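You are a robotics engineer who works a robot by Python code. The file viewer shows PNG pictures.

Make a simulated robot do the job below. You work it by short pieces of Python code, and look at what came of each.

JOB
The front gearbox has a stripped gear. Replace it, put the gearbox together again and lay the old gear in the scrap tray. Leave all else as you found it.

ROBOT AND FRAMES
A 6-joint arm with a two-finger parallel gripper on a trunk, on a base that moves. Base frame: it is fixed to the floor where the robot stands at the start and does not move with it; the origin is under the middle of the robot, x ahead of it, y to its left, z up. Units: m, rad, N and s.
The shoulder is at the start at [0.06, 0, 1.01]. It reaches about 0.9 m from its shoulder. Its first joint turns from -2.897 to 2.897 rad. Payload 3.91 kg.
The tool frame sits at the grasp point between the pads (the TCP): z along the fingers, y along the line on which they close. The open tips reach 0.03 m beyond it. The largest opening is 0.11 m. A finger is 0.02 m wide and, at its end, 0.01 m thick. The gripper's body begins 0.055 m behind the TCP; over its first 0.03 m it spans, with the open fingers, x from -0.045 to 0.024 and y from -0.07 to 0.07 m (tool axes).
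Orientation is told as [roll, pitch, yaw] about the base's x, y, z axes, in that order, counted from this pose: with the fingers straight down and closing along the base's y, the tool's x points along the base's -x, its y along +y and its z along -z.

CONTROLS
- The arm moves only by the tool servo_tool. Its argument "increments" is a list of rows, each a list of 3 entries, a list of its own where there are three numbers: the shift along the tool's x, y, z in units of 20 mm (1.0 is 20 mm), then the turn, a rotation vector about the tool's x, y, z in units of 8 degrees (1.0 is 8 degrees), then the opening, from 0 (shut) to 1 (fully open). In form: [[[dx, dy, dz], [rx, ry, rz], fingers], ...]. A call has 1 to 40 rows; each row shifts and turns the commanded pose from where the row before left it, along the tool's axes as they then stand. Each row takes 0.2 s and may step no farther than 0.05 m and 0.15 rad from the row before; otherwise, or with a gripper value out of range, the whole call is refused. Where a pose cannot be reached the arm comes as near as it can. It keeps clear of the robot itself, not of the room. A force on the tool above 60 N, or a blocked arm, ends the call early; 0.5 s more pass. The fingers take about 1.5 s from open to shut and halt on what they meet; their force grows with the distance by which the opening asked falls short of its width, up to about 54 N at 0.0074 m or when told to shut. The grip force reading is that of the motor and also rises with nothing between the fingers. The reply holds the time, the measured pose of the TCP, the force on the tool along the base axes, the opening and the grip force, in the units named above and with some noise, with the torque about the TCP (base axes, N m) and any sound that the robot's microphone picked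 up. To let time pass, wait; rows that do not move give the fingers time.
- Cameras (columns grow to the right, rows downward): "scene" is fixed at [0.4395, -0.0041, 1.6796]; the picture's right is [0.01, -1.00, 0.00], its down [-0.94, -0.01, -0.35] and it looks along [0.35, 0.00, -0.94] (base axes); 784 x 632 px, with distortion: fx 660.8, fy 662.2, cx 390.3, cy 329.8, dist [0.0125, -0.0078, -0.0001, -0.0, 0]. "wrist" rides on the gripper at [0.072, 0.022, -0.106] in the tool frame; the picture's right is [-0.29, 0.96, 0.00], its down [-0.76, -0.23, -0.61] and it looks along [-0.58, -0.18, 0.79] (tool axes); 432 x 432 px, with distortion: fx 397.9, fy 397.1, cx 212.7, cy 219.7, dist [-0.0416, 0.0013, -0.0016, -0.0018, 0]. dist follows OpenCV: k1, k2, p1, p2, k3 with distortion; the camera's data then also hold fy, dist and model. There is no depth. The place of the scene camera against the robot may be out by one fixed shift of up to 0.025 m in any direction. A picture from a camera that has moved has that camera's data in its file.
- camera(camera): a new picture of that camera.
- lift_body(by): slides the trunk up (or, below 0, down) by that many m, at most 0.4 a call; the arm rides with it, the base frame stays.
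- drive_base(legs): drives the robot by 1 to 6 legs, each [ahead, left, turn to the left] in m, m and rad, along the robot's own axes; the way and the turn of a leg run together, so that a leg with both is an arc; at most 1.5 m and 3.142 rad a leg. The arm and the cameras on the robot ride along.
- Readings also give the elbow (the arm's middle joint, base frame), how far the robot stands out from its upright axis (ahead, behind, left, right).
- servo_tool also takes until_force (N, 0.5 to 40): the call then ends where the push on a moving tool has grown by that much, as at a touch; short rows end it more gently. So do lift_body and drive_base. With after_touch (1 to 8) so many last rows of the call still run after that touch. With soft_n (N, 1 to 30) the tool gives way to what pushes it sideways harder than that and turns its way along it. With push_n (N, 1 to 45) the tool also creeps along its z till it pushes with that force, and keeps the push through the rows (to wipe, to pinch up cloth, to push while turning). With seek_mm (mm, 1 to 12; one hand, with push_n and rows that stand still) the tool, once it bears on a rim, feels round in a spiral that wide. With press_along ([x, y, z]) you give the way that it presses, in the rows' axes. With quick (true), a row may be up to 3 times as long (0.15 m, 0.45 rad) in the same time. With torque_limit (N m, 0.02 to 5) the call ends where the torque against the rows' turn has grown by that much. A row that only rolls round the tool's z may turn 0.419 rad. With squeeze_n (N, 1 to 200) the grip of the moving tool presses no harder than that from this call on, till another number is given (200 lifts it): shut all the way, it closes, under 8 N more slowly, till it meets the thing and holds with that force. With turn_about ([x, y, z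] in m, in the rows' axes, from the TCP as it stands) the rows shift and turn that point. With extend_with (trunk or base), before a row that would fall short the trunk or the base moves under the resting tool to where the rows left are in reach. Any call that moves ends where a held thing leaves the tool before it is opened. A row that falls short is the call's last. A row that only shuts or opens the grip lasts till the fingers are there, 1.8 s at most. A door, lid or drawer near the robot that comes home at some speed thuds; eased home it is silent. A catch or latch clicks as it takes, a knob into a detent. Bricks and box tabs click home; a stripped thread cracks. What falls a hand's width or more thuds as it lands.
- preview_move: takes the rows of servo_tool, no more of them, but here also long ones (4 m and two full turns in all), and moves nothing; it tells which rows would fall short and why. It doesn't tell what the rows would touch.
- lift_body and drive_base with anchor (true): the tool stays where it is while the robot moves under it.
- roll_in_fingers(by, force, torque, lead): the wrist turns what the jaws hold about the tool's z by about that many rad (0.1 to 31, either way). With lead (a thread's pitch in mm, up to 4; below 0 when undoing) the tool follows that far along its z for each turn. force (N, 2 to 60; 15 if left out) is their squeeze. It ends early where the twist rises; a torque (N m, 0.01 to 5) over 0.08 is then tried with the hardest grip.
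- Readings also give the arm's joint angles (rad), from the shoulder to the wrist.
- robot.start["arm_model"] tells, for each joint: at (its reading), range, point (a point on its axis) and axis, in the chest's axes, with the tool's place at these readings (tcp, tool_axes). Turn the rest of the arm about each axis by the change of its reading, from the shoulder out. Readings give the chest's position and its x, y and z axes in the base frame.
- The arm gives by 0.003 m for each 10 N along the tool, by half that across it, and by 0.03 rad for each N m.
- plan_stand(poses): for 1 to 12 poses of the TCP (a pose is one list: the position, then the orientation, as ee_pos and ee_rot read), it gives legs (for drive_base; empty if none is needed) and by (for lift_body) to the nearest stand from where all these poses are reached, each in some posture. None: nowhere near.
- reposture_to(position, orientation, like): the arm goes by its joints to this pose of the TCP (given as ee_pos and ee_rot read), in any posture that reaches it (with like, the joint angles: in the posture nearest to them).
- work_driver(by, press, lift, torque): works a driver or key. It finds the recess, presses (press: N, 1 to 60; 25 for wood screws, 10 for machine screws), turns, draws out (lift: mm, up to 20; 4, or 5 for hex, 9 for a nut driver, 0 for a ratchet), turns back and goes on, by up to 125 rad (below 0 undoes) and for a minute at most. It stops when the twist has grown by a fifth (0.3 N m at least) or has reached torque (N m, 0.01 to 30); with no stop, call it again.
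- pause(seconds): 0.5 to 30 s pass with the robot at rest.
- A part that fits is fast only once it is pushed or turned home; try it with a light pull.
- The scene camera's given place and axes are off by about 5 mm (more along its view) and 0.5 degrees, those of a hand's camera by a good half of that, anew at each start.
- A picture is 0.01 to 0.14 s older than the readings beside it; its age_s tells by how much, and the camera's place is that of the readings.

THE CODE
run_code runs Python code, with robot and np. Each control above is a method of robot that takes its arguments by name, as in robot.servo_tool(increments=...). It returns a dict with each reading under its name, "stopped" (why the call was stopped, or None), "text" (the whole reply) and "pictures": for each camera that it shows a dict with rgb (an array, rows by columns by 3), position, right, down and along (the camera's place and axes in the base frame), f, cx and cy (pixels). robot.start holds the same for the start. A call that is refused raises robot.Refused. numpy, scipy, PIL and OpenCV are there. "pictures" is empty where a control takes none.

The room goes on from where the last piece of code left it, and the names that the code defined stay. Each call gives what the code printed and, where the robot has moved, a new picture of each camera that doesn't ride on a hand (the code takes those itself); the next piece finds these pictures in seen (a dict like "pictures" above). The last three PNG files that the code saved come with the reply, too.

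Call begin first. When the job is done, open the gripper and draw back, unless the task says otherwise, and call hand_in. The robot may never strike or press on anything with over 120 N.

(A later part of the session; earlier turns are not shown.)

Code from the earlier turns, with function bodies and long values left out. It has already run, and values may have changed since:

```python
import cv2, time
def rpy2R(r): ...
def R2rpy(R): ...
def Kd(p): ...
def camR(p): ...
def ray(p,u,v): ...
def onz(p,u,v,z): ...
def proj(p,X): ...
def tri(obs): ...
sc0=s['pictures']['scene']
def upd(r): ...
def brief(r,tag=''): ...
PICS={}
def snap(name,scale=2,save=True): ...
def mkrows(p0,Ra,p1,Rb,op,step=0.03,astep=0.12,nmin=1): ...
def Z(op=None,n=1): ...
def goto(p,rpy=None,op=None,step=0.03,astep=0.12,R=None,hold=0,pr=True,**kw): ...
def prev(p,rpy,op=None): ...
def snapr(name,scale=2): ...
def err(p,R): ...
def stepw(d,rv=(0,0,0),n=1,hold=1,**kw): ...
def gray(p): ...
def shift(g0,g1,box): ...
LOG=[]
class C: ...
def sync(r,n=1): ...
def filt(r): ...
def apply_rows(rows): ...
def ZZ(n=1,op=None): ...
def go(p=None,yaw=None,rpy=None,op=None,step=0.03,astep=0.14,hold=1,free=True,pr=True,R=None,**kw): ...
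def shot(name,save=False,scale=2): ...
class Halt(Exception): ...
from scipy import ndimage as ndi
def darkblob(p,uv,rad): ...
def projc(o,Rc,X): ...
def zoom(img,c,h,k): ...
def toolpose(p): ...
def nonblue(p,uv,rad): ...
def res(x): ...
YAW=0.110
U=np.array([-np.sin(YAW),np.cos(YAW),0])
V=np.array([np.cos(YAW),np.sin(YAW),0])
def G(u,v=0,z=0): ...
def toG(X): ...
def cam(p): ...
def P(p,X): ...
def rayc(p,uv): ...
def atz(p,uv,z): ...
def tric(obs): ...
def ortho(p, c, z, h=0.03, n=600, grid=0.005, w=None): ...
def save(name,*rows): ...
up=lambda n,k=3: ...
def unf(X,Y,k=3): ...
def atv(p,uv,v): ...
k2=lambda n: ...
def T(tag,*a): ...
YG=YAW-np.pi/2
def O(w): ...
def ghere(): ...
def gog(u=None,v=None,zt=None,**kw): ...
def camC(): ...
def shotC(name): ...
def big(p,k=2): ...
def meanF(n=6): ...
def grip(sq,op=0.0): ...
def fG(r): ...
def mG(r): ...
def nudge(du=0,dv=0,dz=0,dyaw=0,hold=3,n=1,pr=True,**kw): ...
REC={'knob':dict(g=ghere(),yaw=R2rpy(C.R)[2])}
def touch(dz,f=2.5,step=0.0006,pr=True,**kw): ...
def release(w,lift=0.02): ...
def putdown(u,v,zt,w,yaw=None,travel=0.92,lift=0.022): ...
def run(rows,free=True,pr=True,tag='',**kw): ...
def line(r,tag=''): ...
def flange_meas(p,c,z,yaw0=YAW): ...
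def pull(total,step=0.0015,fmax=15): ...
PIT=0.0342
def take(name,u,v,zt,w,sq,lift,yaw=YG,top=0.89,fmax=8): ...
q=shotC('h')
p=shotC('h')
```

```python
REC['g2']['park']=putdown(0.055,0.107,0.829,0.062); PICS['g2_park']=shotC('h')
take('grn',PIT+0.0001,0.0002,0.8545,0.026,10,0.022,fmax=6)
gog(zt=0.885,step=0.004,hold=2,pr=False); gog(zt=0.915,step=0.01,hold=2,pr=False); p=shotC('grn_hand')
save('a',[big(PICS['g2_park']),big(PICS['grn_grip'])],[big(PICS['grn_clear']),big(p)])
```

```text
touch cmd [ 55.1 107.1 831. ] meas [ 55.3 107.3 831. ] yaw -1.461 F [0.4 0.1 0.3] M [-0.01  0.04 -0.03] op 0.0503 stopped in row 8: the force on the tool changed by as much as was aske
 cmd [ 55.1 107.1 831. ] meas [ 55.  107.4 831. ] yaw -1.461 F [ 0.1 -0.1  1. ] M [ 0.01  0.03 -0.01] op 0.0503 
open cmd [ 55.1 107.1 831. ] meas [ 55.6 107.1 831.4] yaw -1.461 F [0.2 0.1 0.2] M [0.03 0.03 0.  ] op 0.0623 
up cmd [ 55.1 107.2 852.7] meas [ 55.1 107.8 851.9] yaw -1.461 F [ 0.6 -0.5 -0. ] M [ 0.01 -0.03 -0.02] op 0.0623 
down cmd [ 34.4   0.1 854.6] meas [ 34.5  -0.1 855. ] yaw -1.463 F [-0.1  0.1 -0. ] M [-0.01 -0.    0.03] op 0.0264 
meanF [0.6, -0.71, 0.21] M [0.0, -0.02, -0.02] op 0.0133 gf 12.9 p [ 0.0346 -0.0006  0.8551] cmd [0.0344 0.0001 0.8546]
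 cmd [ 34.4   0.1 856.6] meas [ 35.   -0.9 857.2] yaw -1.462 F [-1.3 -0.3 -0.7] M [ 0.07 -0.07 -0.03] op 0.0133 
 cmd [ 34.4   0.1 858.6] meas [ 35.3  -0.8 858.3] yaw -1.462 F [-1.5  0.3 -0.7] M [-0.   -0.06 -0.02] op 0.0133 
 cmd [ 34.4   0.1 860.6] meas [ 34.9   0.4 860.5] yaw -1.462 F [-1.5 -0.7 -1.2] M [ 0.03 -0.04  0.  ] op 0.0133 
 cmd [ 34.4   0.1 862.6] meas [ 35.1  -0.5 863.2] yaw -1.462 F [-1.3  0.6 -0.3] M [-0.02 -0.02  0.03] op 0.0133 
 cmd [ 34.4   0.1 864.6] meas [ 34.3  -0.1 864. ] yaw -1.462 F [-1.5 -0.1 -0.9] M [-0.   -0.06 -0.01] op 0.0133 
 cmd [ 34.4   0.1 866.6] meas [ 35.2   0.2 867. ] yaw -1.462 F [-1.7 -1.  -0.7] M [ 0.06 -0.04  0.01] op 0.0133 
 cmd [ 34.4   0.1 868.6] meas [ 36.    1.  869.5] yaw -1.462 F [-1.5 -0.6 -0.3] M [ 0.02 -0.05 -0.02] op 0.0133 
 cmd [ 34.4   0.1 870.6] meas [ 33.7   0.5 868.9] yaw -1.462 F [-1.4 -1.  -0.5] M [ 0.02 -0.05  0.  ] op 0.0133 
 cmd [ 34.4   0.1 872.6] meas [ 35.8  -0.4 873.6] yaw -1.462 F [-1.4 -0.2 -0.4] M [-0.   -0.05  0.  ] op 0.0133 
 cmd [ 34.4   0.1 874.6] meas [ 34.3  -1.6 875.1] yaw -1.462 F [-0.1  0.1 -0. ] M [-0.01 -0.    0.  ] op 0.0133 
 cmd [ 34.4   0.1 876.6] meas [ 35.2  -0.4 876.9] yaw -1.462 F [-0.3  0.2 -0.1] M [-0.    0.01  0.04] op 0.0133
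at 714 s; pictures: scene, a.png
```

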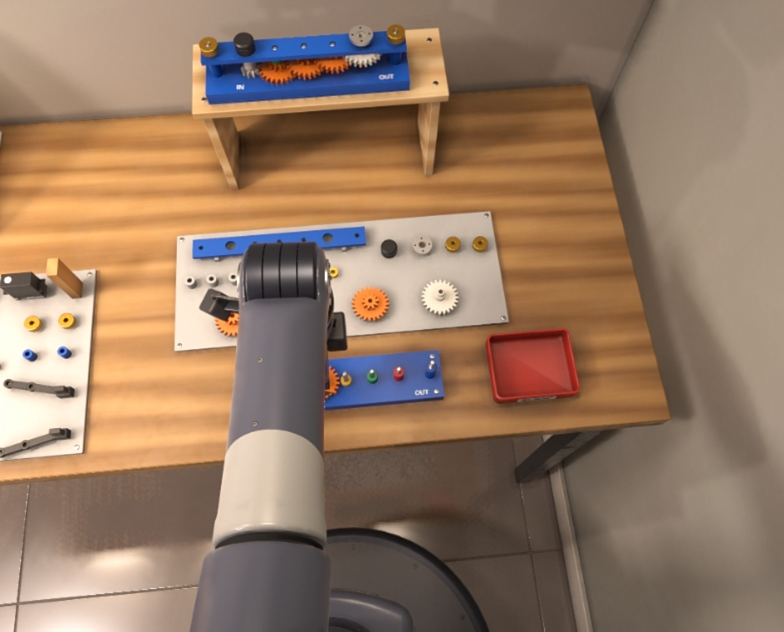

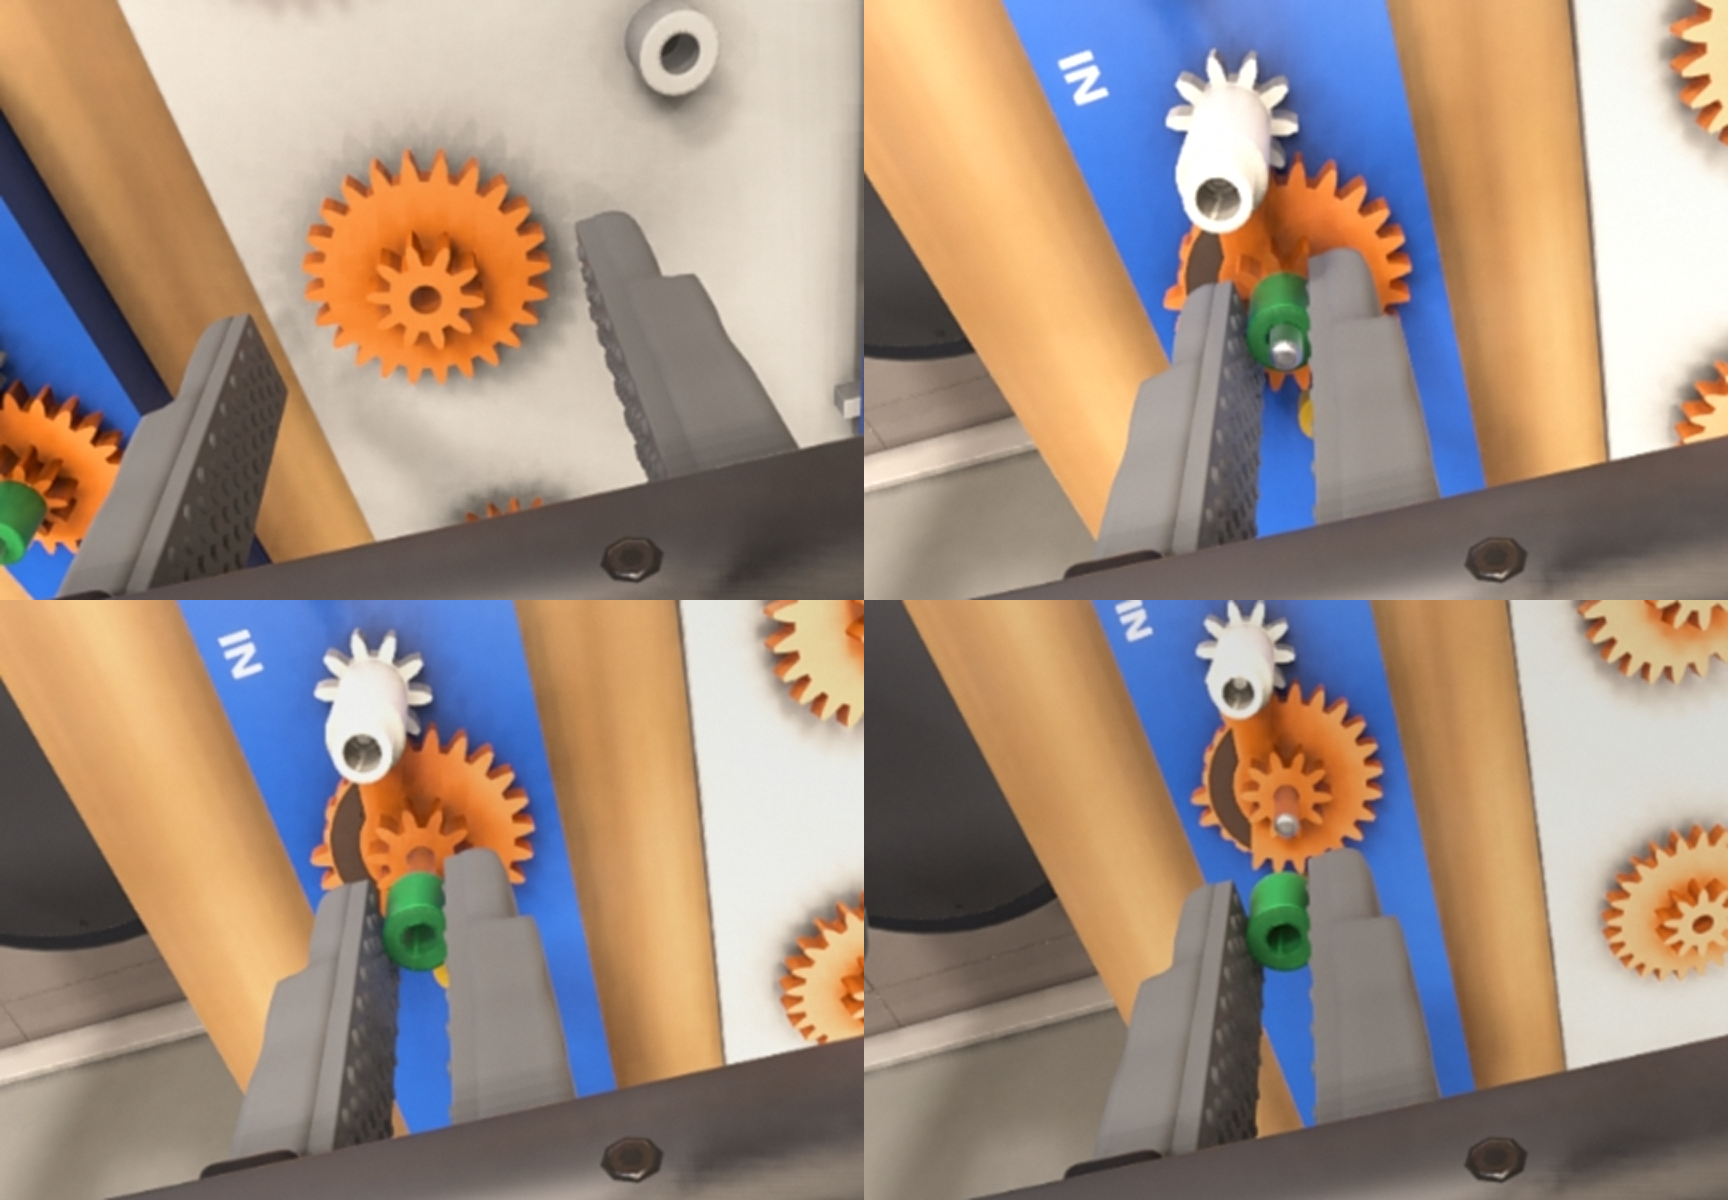

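```python
REC['grn']['park']=putdown(0.007,0.095,0.828,0.024); PICS['grn_park']=shotC('h')
gog(zt=0.91,pr=False); gog(PIT,0.0001,0.91,op=O(0.058),pr=False); gog(zt=0.89,hold=2,pr=False); PICS['g1_above']=shotC('h')
r=gog(zt=0.843,step=0.003,hold=2,until_force=3); 
r=touch(-0.008,f=2.0); nudge()
q=shotC('h')
save('a',[big(PICS['grn_park']),big(PICS['g1_above'])],[big(q)])
```

```text
touch cmd [  7.   94.8 828.4] meas [  7.6  96.1 828.4] yaw -1.461 F [-0.5 -0.4  2.5] M [ 0.07 -0.04  0.02] op 0.0133 stopped in row 8: the force on the tool changed by as much as was aske
 cmd [  7.   94.8 828.4] meas [  7.   95.  829.2] yaw -1.461 F [-0.4 -0.3  1.9] M [-0.01 -0.03  0.03] op 0.0133 
open cmd [  7.   94.8 828.4] meas [  7.3  94.8 828.8] yaw -1.461 F [-0.4 -0.3  0.1] M [ 0.02 -0.02  0.  ] op 0.0241 
up cmd [  7.2  94.9 850.3] meas [  7.7  95.1 850.1] yaw -1.461 F [-0.2  0.1 -0. ] M [0.03 0.   0.03] op 0.0241 
 t 731.2 p [0.678, 0.0918, 0.8744] rot [0.005, 0.001, -1.461] F [-0.6, 0.2, -0.1] M [0.01, 0.01, 0.01] op 0.0582 gf 0.1  
touch cmd [ 34.    0.  837.4] meas [ 35.2   1.  837.4] yaw -1.461 F [-0.4 -0.9  1. ] M [ 0.05 -0.06  0.05] op 0.0583 stopped in row 12: the force on the tool changed by as much as was ask
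 cmd [ 34.    0.  837.4] meas [ 35.3   1.  837.4] yaw -1.461 F [-0.9 -0.6  1.2] M [ 0.03 -0.04  0.03] op 0.0583
at 735 s; pictures: scene, a.png
```

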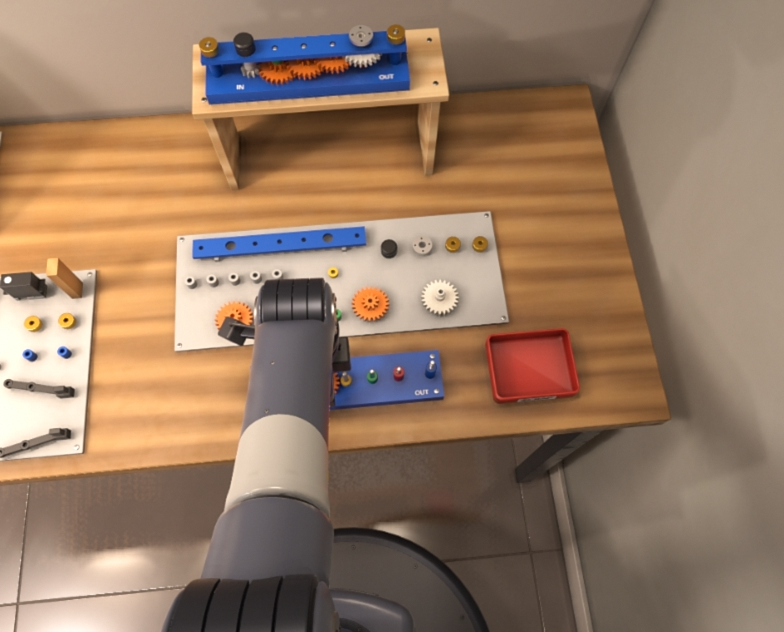

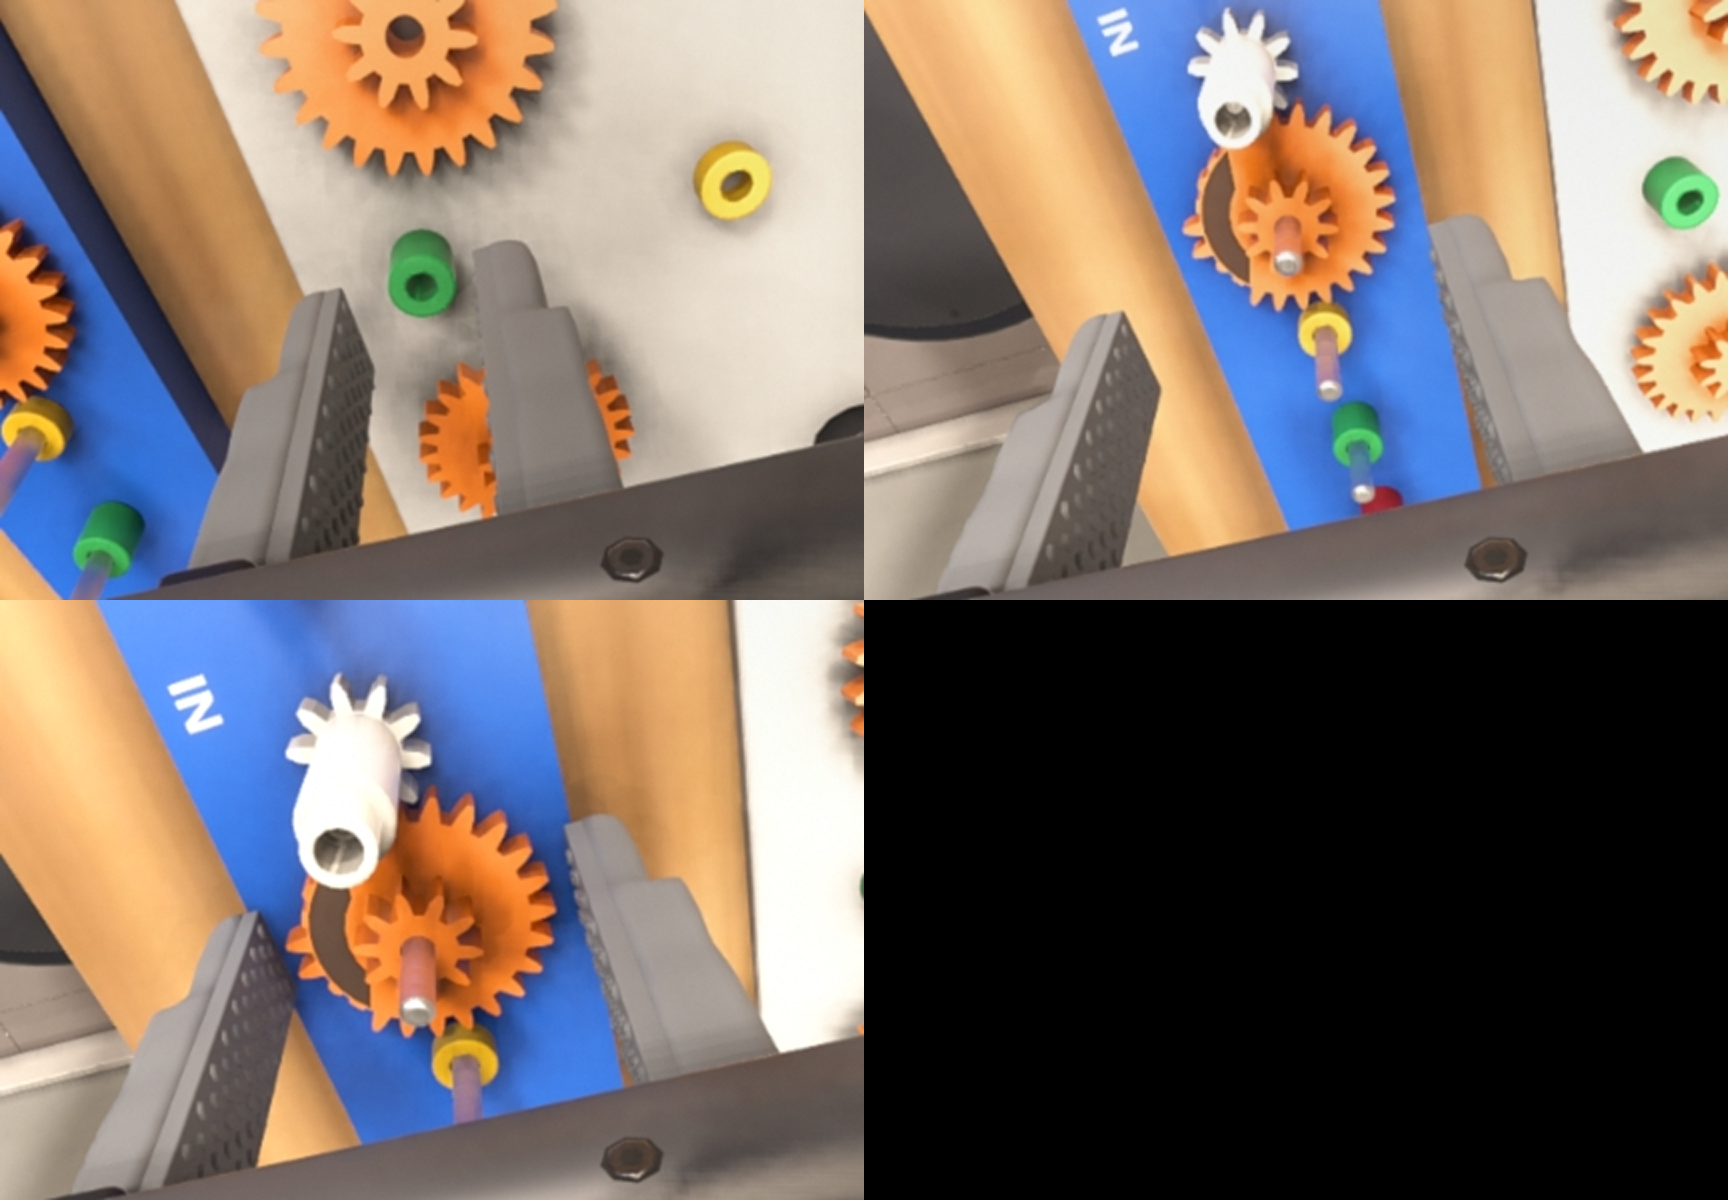

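```python
nudge(dz=0.0013)
PICS['g1_pre']=shotC('h'); F=grip(15)
PICS['g1_grip']=shotC('h'); REC['g1']=dict(g=ghere(),yaw=R2rpy(C.R)[2])
pull(0.010,0.002,6); PICS['g1_10']=shotC('h')
pull(0.027,0.003,6); PICS['g1_clear']=shotC('h'); REC['g1']['clear']=ghere()
gog(zt=0.89,step=0.004,hold=2,pr=False); gog(zt=0.92,step=0.01,hold=2,pr=False); p=shotC('g1_hand')
save('a',[big(PICS['g1_grip']),big(PICS['g1_10'])],[big(PICS['g1_clear']),big(p)])
```

```text
cmd [ 34.    0.  838.7] meas [ 34.1   0.6 839.1] yaw -1.461 F [0.2 0.1 0. ] M [-0.01 -0.    0.02] op 0.0582 
meanF [-1.07, 1.14, 1.06] M [0.04, 0.07, 0.03] op 0.0506 gf 14.1 p [0.0338 0.0007 0.8394] cmd [0.034  0.     0.8387]
 cmd [ 34.    0.  840.7] meas [ 34.6   0.8 840.8] yaw -1.461 F [ 0.4 -1.5 -0.8] M [0.06 0.03 0.02] op 0.0506 
 cmd [ 34.    0.  842.7] meas [ 35.1   0.2 843.3] yaw -1.461 F [ 0.8 -1.4 -0.9] M [ 0.03  0.05 -0.02] op 0.0506 
 cmd [ 34.    0.  844.7] meas [ 33.9   0.2 846. ] yaw -1.461 F [ 0.7 -1.2 -0.6] M [0.05 0.01 0.01] op 0.0506 
 cmd [ 34.    0.  846.7] meas [ 34.1   0.3 847.9] yaw -1.461 F [ 0.9 -1.6 -0.6] M [0.03 0.02 0.01] op 0.0506 
 cmd [ 34.    0.  848.7] meas [ 35.8   0.4 849.2] yaw -1.461 F [ 0.  -1.7 -0.9] M [0.07 0.01 0.  ] op 0.0506 
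 cmd [ 34.    0.  851.7] meas [ 35.9  -0.3 853.1] yaw -1.461 F [-0.4 -1.8 -0.7] M [ 0.09 -0.04  0.01] op 0.0506 
 cmd [ 34.    0.  854.7] meas [ 35.2   0.2 856.3] yaw -1.461 F [ 0.1  0.3 -0.1] M [ 0.   -0.01 -0.01] op 0.0506 
 cmd [ 34.    0.  857.7] meas [ 33.6   1.1 858.6] yaw -1.461 F [ 0.4 -0.3 -0.3] M [0.01 0.02 0.03] op 0.0506 
 cmd [ 34.    0.  860.7] meas [ 34.8   1.3 861.2] yaw -1.461 F [ 0.  -0.9 -0.7] M [-0.03  0.02 -0.01] op 0.0506 
 cmd [ 34.    0.  863.7] meas [ 34.2   0.8 865.3] yaw -1.461 F [ 0.6 -0.5 -0.3] M [0.02 0.03 0.03] op 0.0506 
 cmd [ 34.    0.  866.7] meas [ 34.7   0.  868.1] yaw -1.461 F [0.1 0.4 0. ] M [-0.02 -0.01 -0.02] op 0.0506 
 cmd [ 34.    0.  869.7] meas [ 33.9   0.5 870.5] yaw -1.461 F [ 0.3 -0.2  0. ] M [0.05 0.01 0.  ] op 0.0506 
 cmd [ 34.    0.  872.7] meas [ 34.9   0.8 873.9] yaw -1.461 F [ 0.2 -0.  -0.4] M [0.01 0.   0.01] op 0.0506 
 cmd [ 34.    0.  875.7] meas [ 35.9   0.3 876.7] yaw -1.461 F [-0.3 -0.1  0.1] M [ 0.   -0.01 -0.01] op 0.0506
at 754 s; pictures: scene, a.png
```

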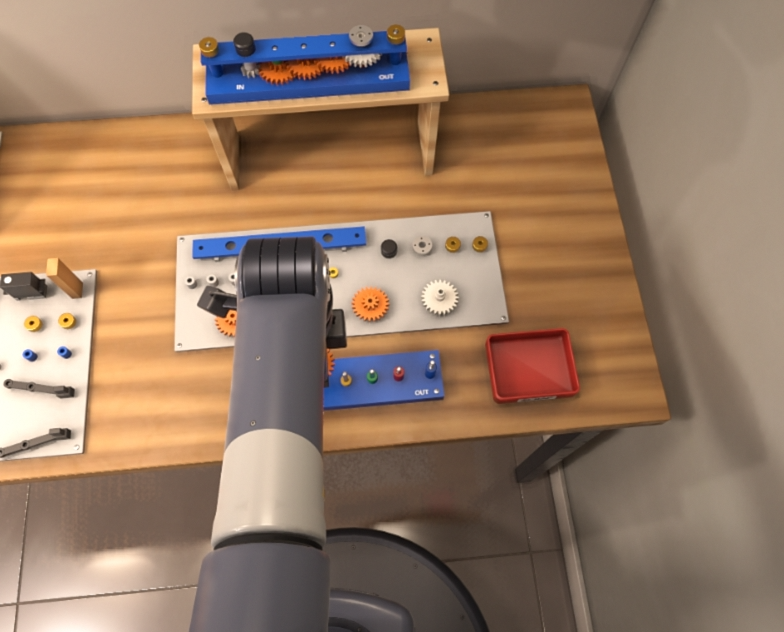

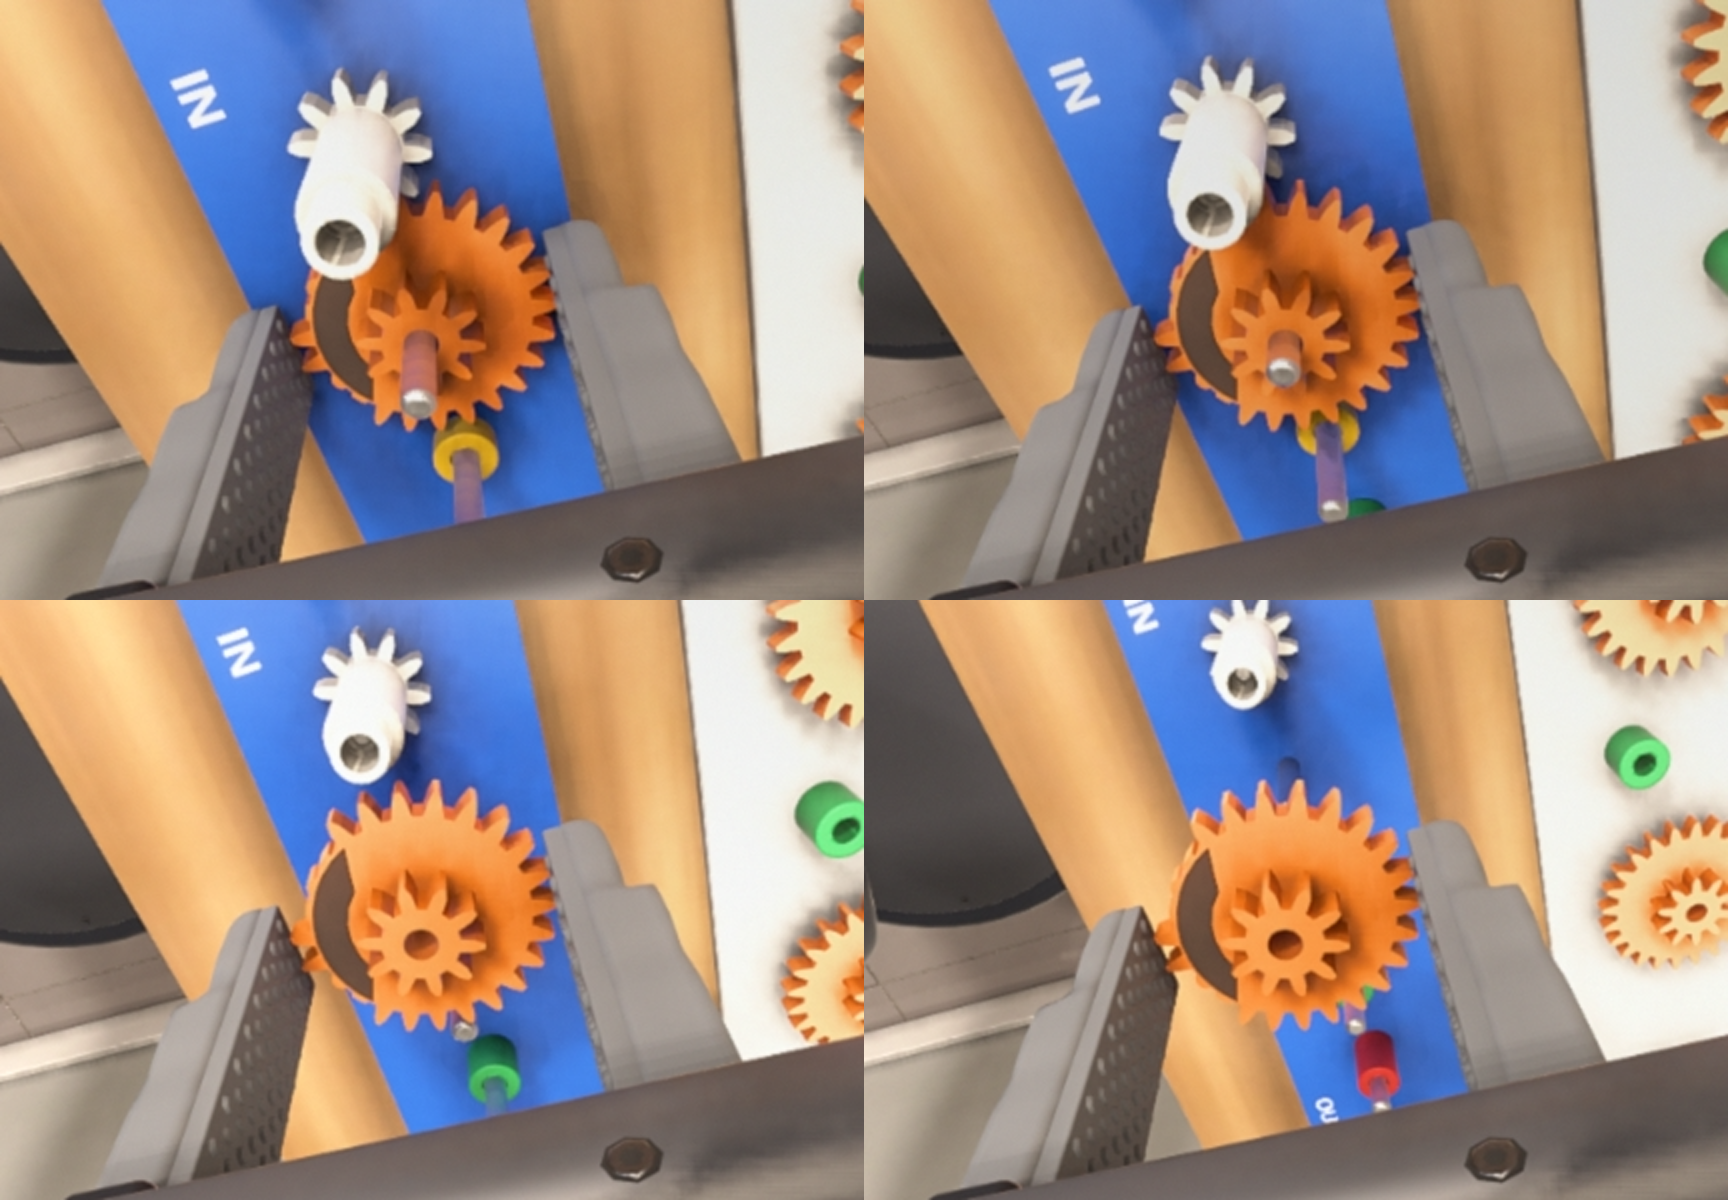

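```python
gog(-0.25,-0.07,0.93,yaw=YAW,hold=2); p=shotC('tray1')
gog(-0.25,0.0,0.95,hold=2); q=shotC('tray2')
save('a',[big(p,2)[::-1,::-1],big(q)])
for uv in [(487,336),(570,329),(579,394),(496,402)]: print(toG(onz(sc0,*uv,0.845)).round(3))
print(toG(onz(sc0,344.5,373.5,0.871)))
```

```text
t 756.7 p [0.6391, -0.1986, 0.959] rot [0.0, -0.001, 0.109] F [1.1, -0.2, -0.1] M [0.02, 0.02, 0.05] op 0.0506 gf 14.1  
 t 758.0 p [0.709, -0.191, 0.9793] rot [0.0, -0.001, 0.109] F [0.4, 0.9, -0.2] M [0.0, 0.04, -0.02] op 0.0506 gf 14.0  
[-0.195  0.046  0.845]
[-0.308  0.045  0.845]
[-0.302 -0.045  0.845]
[-0.193 -0.045  0.845]
[-0.00114794  0.00408354  0.871     ]
at 758 s; pictures: scene, a.png
```

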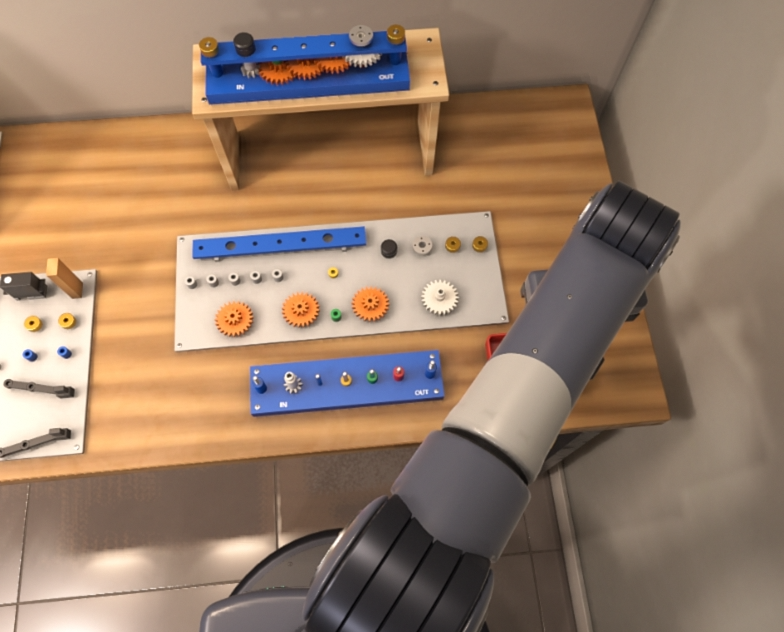

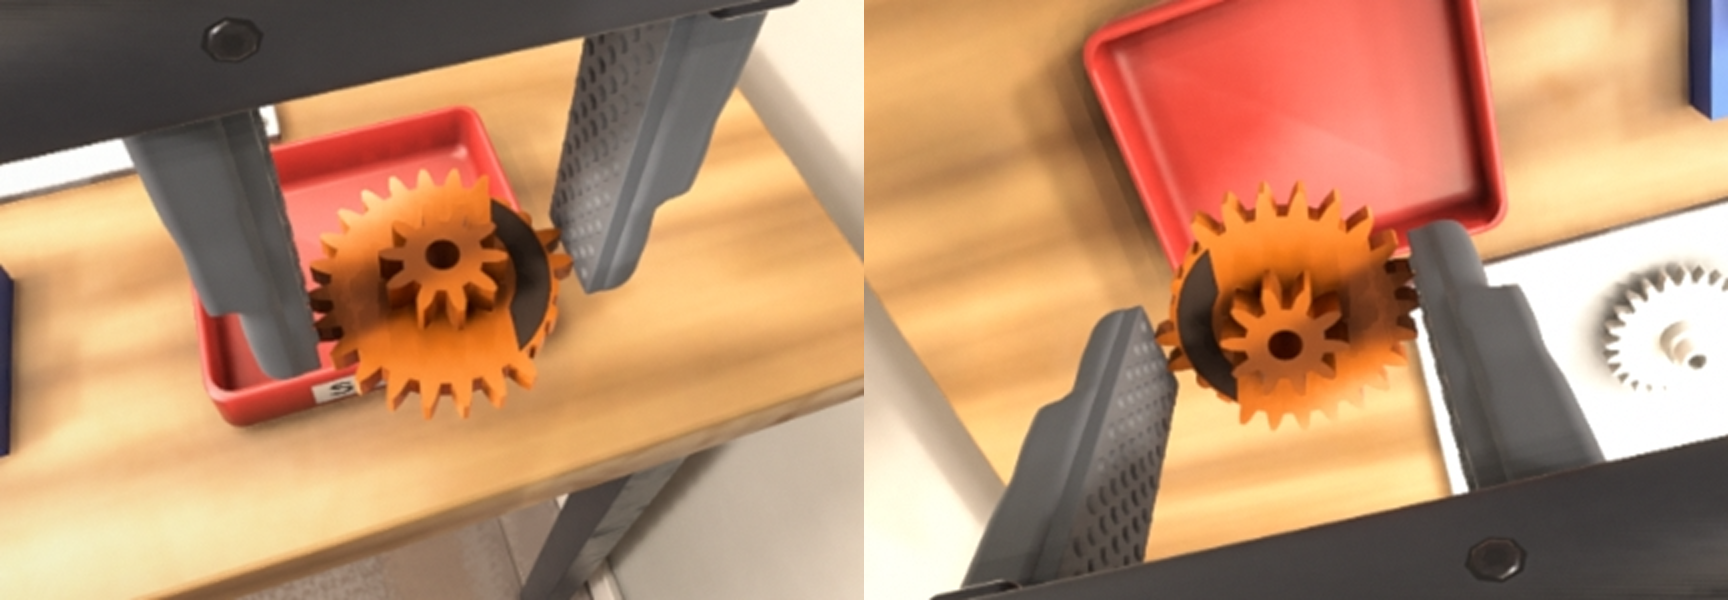

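```python
gog(-0.25,-0.035,0.96,hold=2,pr=False); p3=shotC('tray3')
gog(-0.25,-0.05,0.92,rpy=[0,-0.3,YAW],hold=2,pr=False); p4=shotC('tray4')
gog(-0.2485,-0.004,0.92,yaw=YAW,hold=2,pr=False)
save('a',[ortho(q,G(-0.2485,-0.004),0.842,0.07,700,0.01),ortho(p3,G(-0.2485,-0.004),0.842,0.07,700,0.01)],[big(p4)[::-1,::-1]])
```

```text
at 761 s; pictures: scene, a.png
```

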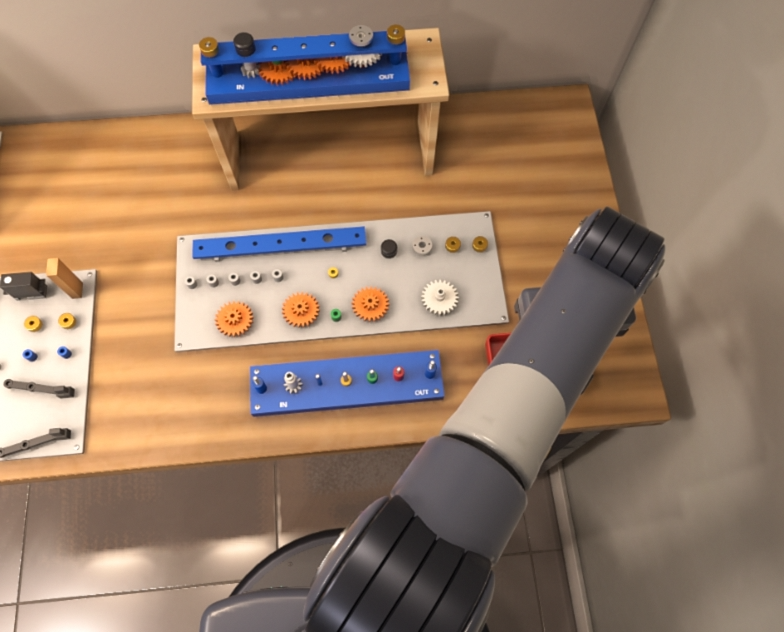

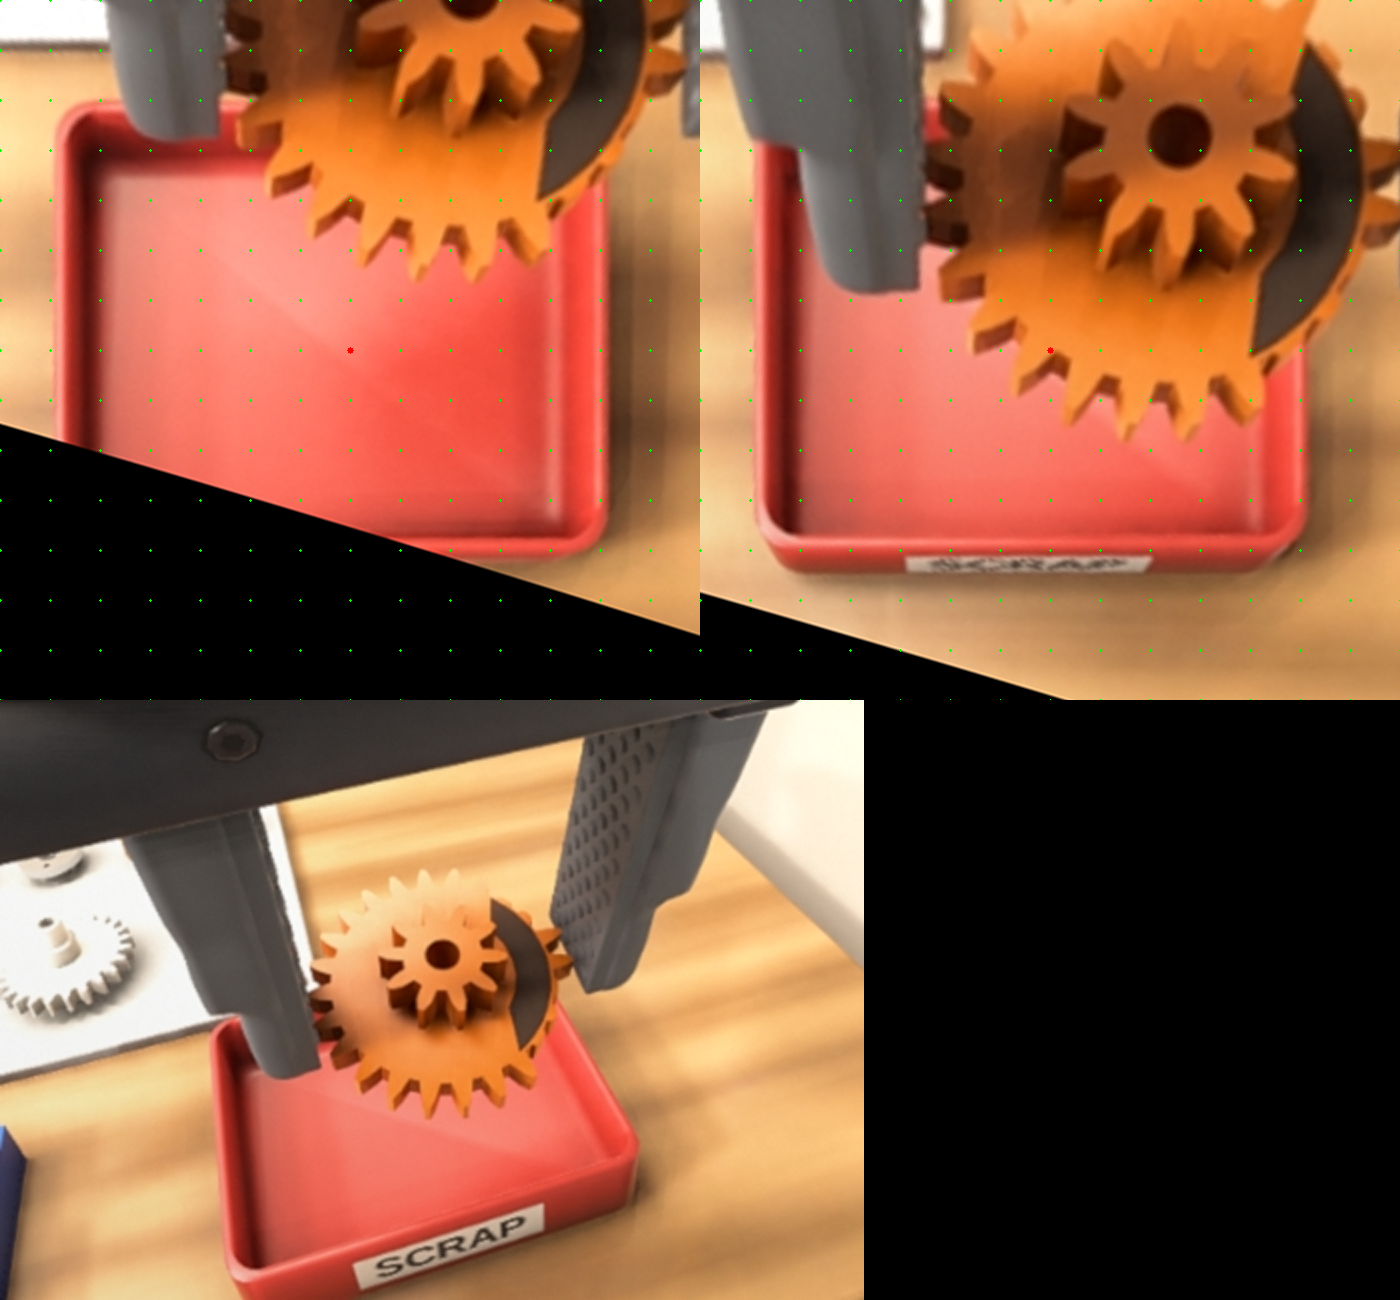

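```python
gog(-0.245,0.0,0.86,hold=2,pr=False)
r=gog(zt=0.829,step=0.003,until_force=2.5,hold=1); 
if not r['stopped']: r=touch(-0.010,f=2.0)
nudge()
release(0.058,0.035); p=shotC('h')
gog(zt=0.92,pr=False,hold=2); q=shotC('h')
gog(0.1447,0.1024,0.92,yaw=YG,op=O(0.066),pr=False); gog(zt=0.86,hold=2,pr=False); s1=shotC('sp1')
save('a',[big(p),big(q)],[big(s1),ortho(s1,G(0.1447,0.1024),0.8385,0.03,600)])
```

```text
t 765.2 p [0.7084, -0.1868, 0.8575] rot [0.002, -0.002, 0.11] F [-0.2, 0.3, -0.2] M [-0.01, 0.02, -0.02] op 0.0506 gf 14.2  
touch cmd [-245.2    0.1  827.4] meas [-245.8    0.5  827.4] yaw 0.11 F [-0.3  0.3  1.1] M [ 0.    0.   -0.01] op 0.0506 stopped in row 9: the force on the tool changed by as much as was aske
 cmd [-245.2    0.1  827.4] meas [-245.8    0.4  827.3] yaw 0.11 F [0.2 0.4 0.9] M [-0.04 -0.03  0.  ] op 0.0506 
open cmd [-245.2    0.1  827.4] meas [-243.9   -0.1  826.8] yaw 0.11 F [ 0.3 -0.1  0.1] M [ 0.04 -0.02  0.03] op 0.0576 
up cmd [-245.3   -0.   861.7] meas [-245.5   -0.2  859.5] yaw 0.11 F [ 0.1 -0.4 -0.2] M [-0.04 -0.03  0.  ] op 0.0576
at 777 s; pictures: scene, a.png
```

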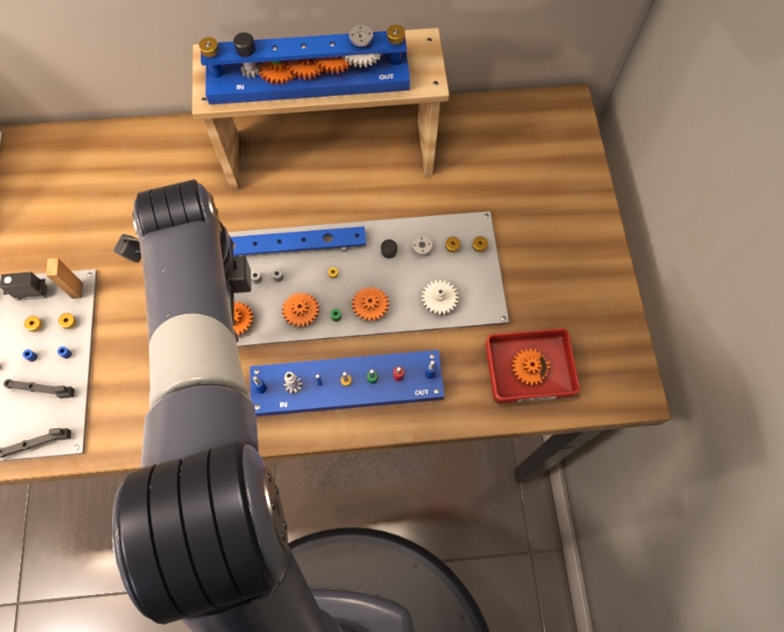

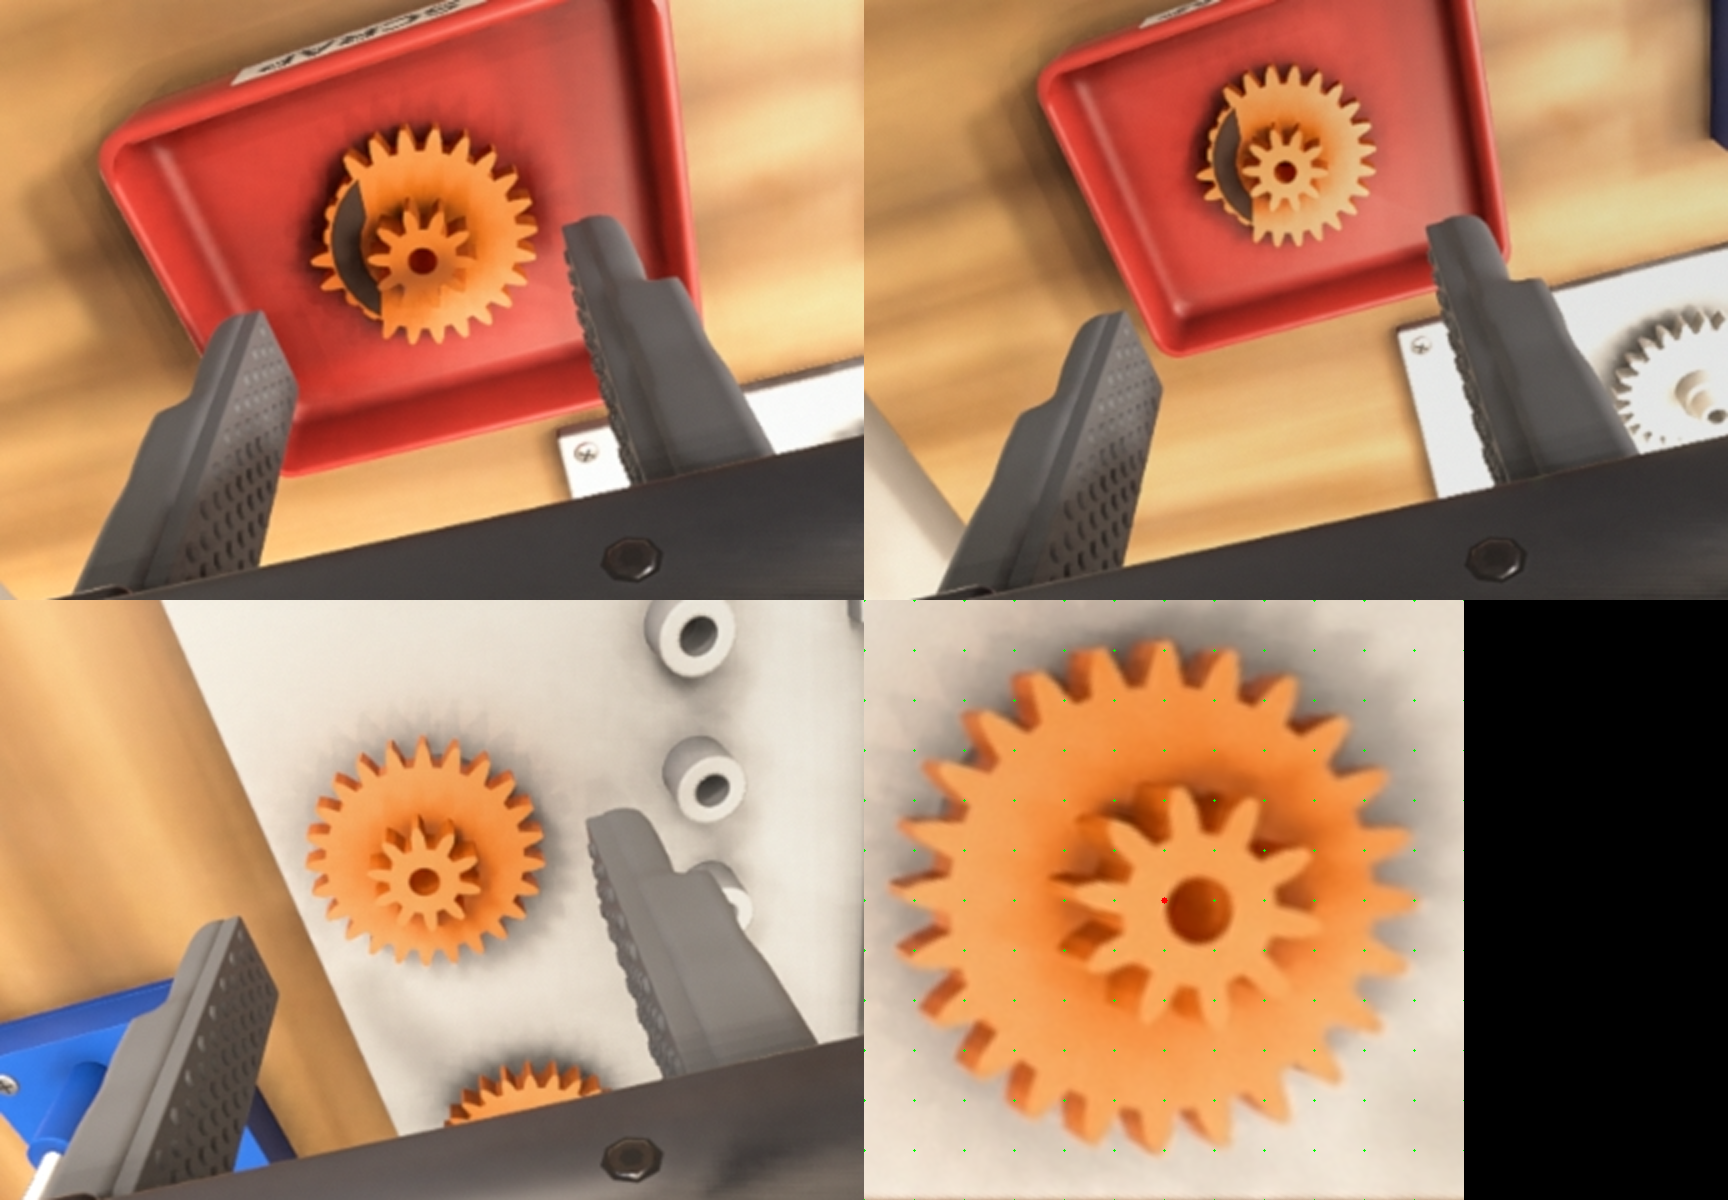

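```python
from scipy.optimize import minimize
PROF={24:[(21.7,1.80),(23.0,1.58),(24.0,1.28),(25.0,0.90),(25.85,0.48)],10:[(7.7,1.25),(9.0,1.32),(10.0,1.22),(11.0,0.85),(11.85,0.38)]}
def contour(N,ph):
    # points (right,up) in mm and normals; ph = angle of a tooth from 'right' (=-U), CCW from above
    pr=np.array(PROF[N]); rr=np.linspace(pr[0,0]+0.4,pr[-1,0]-0.2,7); hw=np.interp(rr,pr[:,0],pr[:,1]); dh=np.gradient(hw,rr)
    pts=[np.c_[np.sqrt(rr**2-hw**2),s*hw] for s in(1,-1)]; nr=[np.c_[-dh,s*np.ones(7)] for s in(1,-1)]
    a=np.pi/N; pts+=[np.array([[pr[-1,0]+0.1,0]]*2),np.array([[pr[0,0]*np.cos(a),pr[0,0]*np.sin(a)]]*3)]; nr+=[np.array([[1,0]]*2),np.array([[np.cos(a),np.sin(a)]]*3)]
    pts=np.vstack(pts);nr=np.vstack(nr);nr=nr/np.linalg.norm(nr,axis=1)[:,None]
    A=ph+np.arange(N)*2*np.pi/N; Rm=np.array([[np.cos(A),-np.sin(A)],[np.sin(A),np.cos(A)]]).transpose(2,0,1)
    return np.einsum('kij,nj->kni',Rm,pts).reshape(-1,2),np.einsum('kij,nj->kni',Rm,nr).reshape(-1,2)
def circ(r,n=60):
    a=np.arange(n)*2*np.pi/n; d=np.c_[np.cos(a),np.sin(a)]; return d*r,d
def samp(I,uv): return np.stack([ndi.map_coordinates(I[...,k],[uv[:,1],uv[:,0]],order=1,mode='nearest') for k in range(3)],1)
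def escore(p,I,u,v,z,pts,nr,e=0.3):
    W=lambda q:G(u,v,z)+(-q[:,:1]*U+q[:,1:]*V)*1e-3
    d=samp(I,P(p,W(pts+e*nr)))-samp(I,P(p,W(pts-e*nr)))
    return np.sqrt(np.linalg.norm(d,axis=1)+2).mean()
def fitshape(p,u,v,z,N=None,ph=0.0,radii=(),rng=1.5,prange=None,mask=None,draw=True,h=None):
    I=p['rgb'].astype(float)
    def model(a):
        L=([contour(N,a)] if N else [])+[circ(r) for r in radii]
        pts=np.vstack([l[0] for l in L]);nr=np.vstack([l[1] for l in L])
        if mask is not None: m=mask(pts); pts=pts[m];nr=nr[m]
        return pts,nr
    f=lambda x:-escore(p,I,u+x[0]*1e-3,v+x[1]*1e-3,z,*model(ph+np.radians(x[2])))
    g=np.arange(-rng,rng+0.01,0.5); pr_=(180/N if prange is None else prange) if N else 0
    gs=np.linspace(-pr_,pr_,11) if N else [0]
    best=min(((f([a,b,c]),a,b,c) for a in g for b in g for c in gs))
    x0=np.array(best[1:]); o=minimize(f,x0,method='Nelder-Mead',options=dict(initial_simplex=np.vstack([x0,x0+np.diag([.3,.3,1])]),xatol=0.02,fatol=1e-3))
    x=o.x; uu,vv,pp=u+x[0]*1e-3,v+x[1]*1e-3,ph+np.radians(x[2]); t=None
    if draw:
        h=h or (0.03 if N==24 else 0.016); t=ortho(p,G(uu,vv),z,h,600,0)
        for q in model(pp)[0]: cv2.circle(t,(int(round(299.5+q[0]*0.3/h)),int(round(299.5-q[1]*0.3/h))),2 if h<0.02 else 1,(0,255,255),-1)
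    return uu,vv,np.degrees(pp),-o.fun,t
tl=[]
for n in ('sp1','m4','m5'):
    a=fitshape(PICS[n],0.1447,0.1024,0.8388,24,0); b=fitshape(PICS[n],0.1447,0.1024,0.846,10,np.radians(-8),radii=(3.25,))
    print(n,np.round(a[:4],4),np.round(b[:4],4)); tl.append((a[4],b[4]))
save('a',[t[0] for t in tl],[t[1] for t in tl])
```

```text
sp1 [ 0.1451  0.1025 -0.8828  6.6755] [ 0.1448  0.1025 -8.35    8.2188]
m4 [ 0.1447  0.1025 -0.8422  6.328 ] [ 0.1444  0.1025 -8.2912  7.9651]
m5 [ 0.1443  0.1024 -0.8407  7.3559] [ 0.1447  0.1024 -8.4763  7.8303]
at 777 s; pictures: a.png
```

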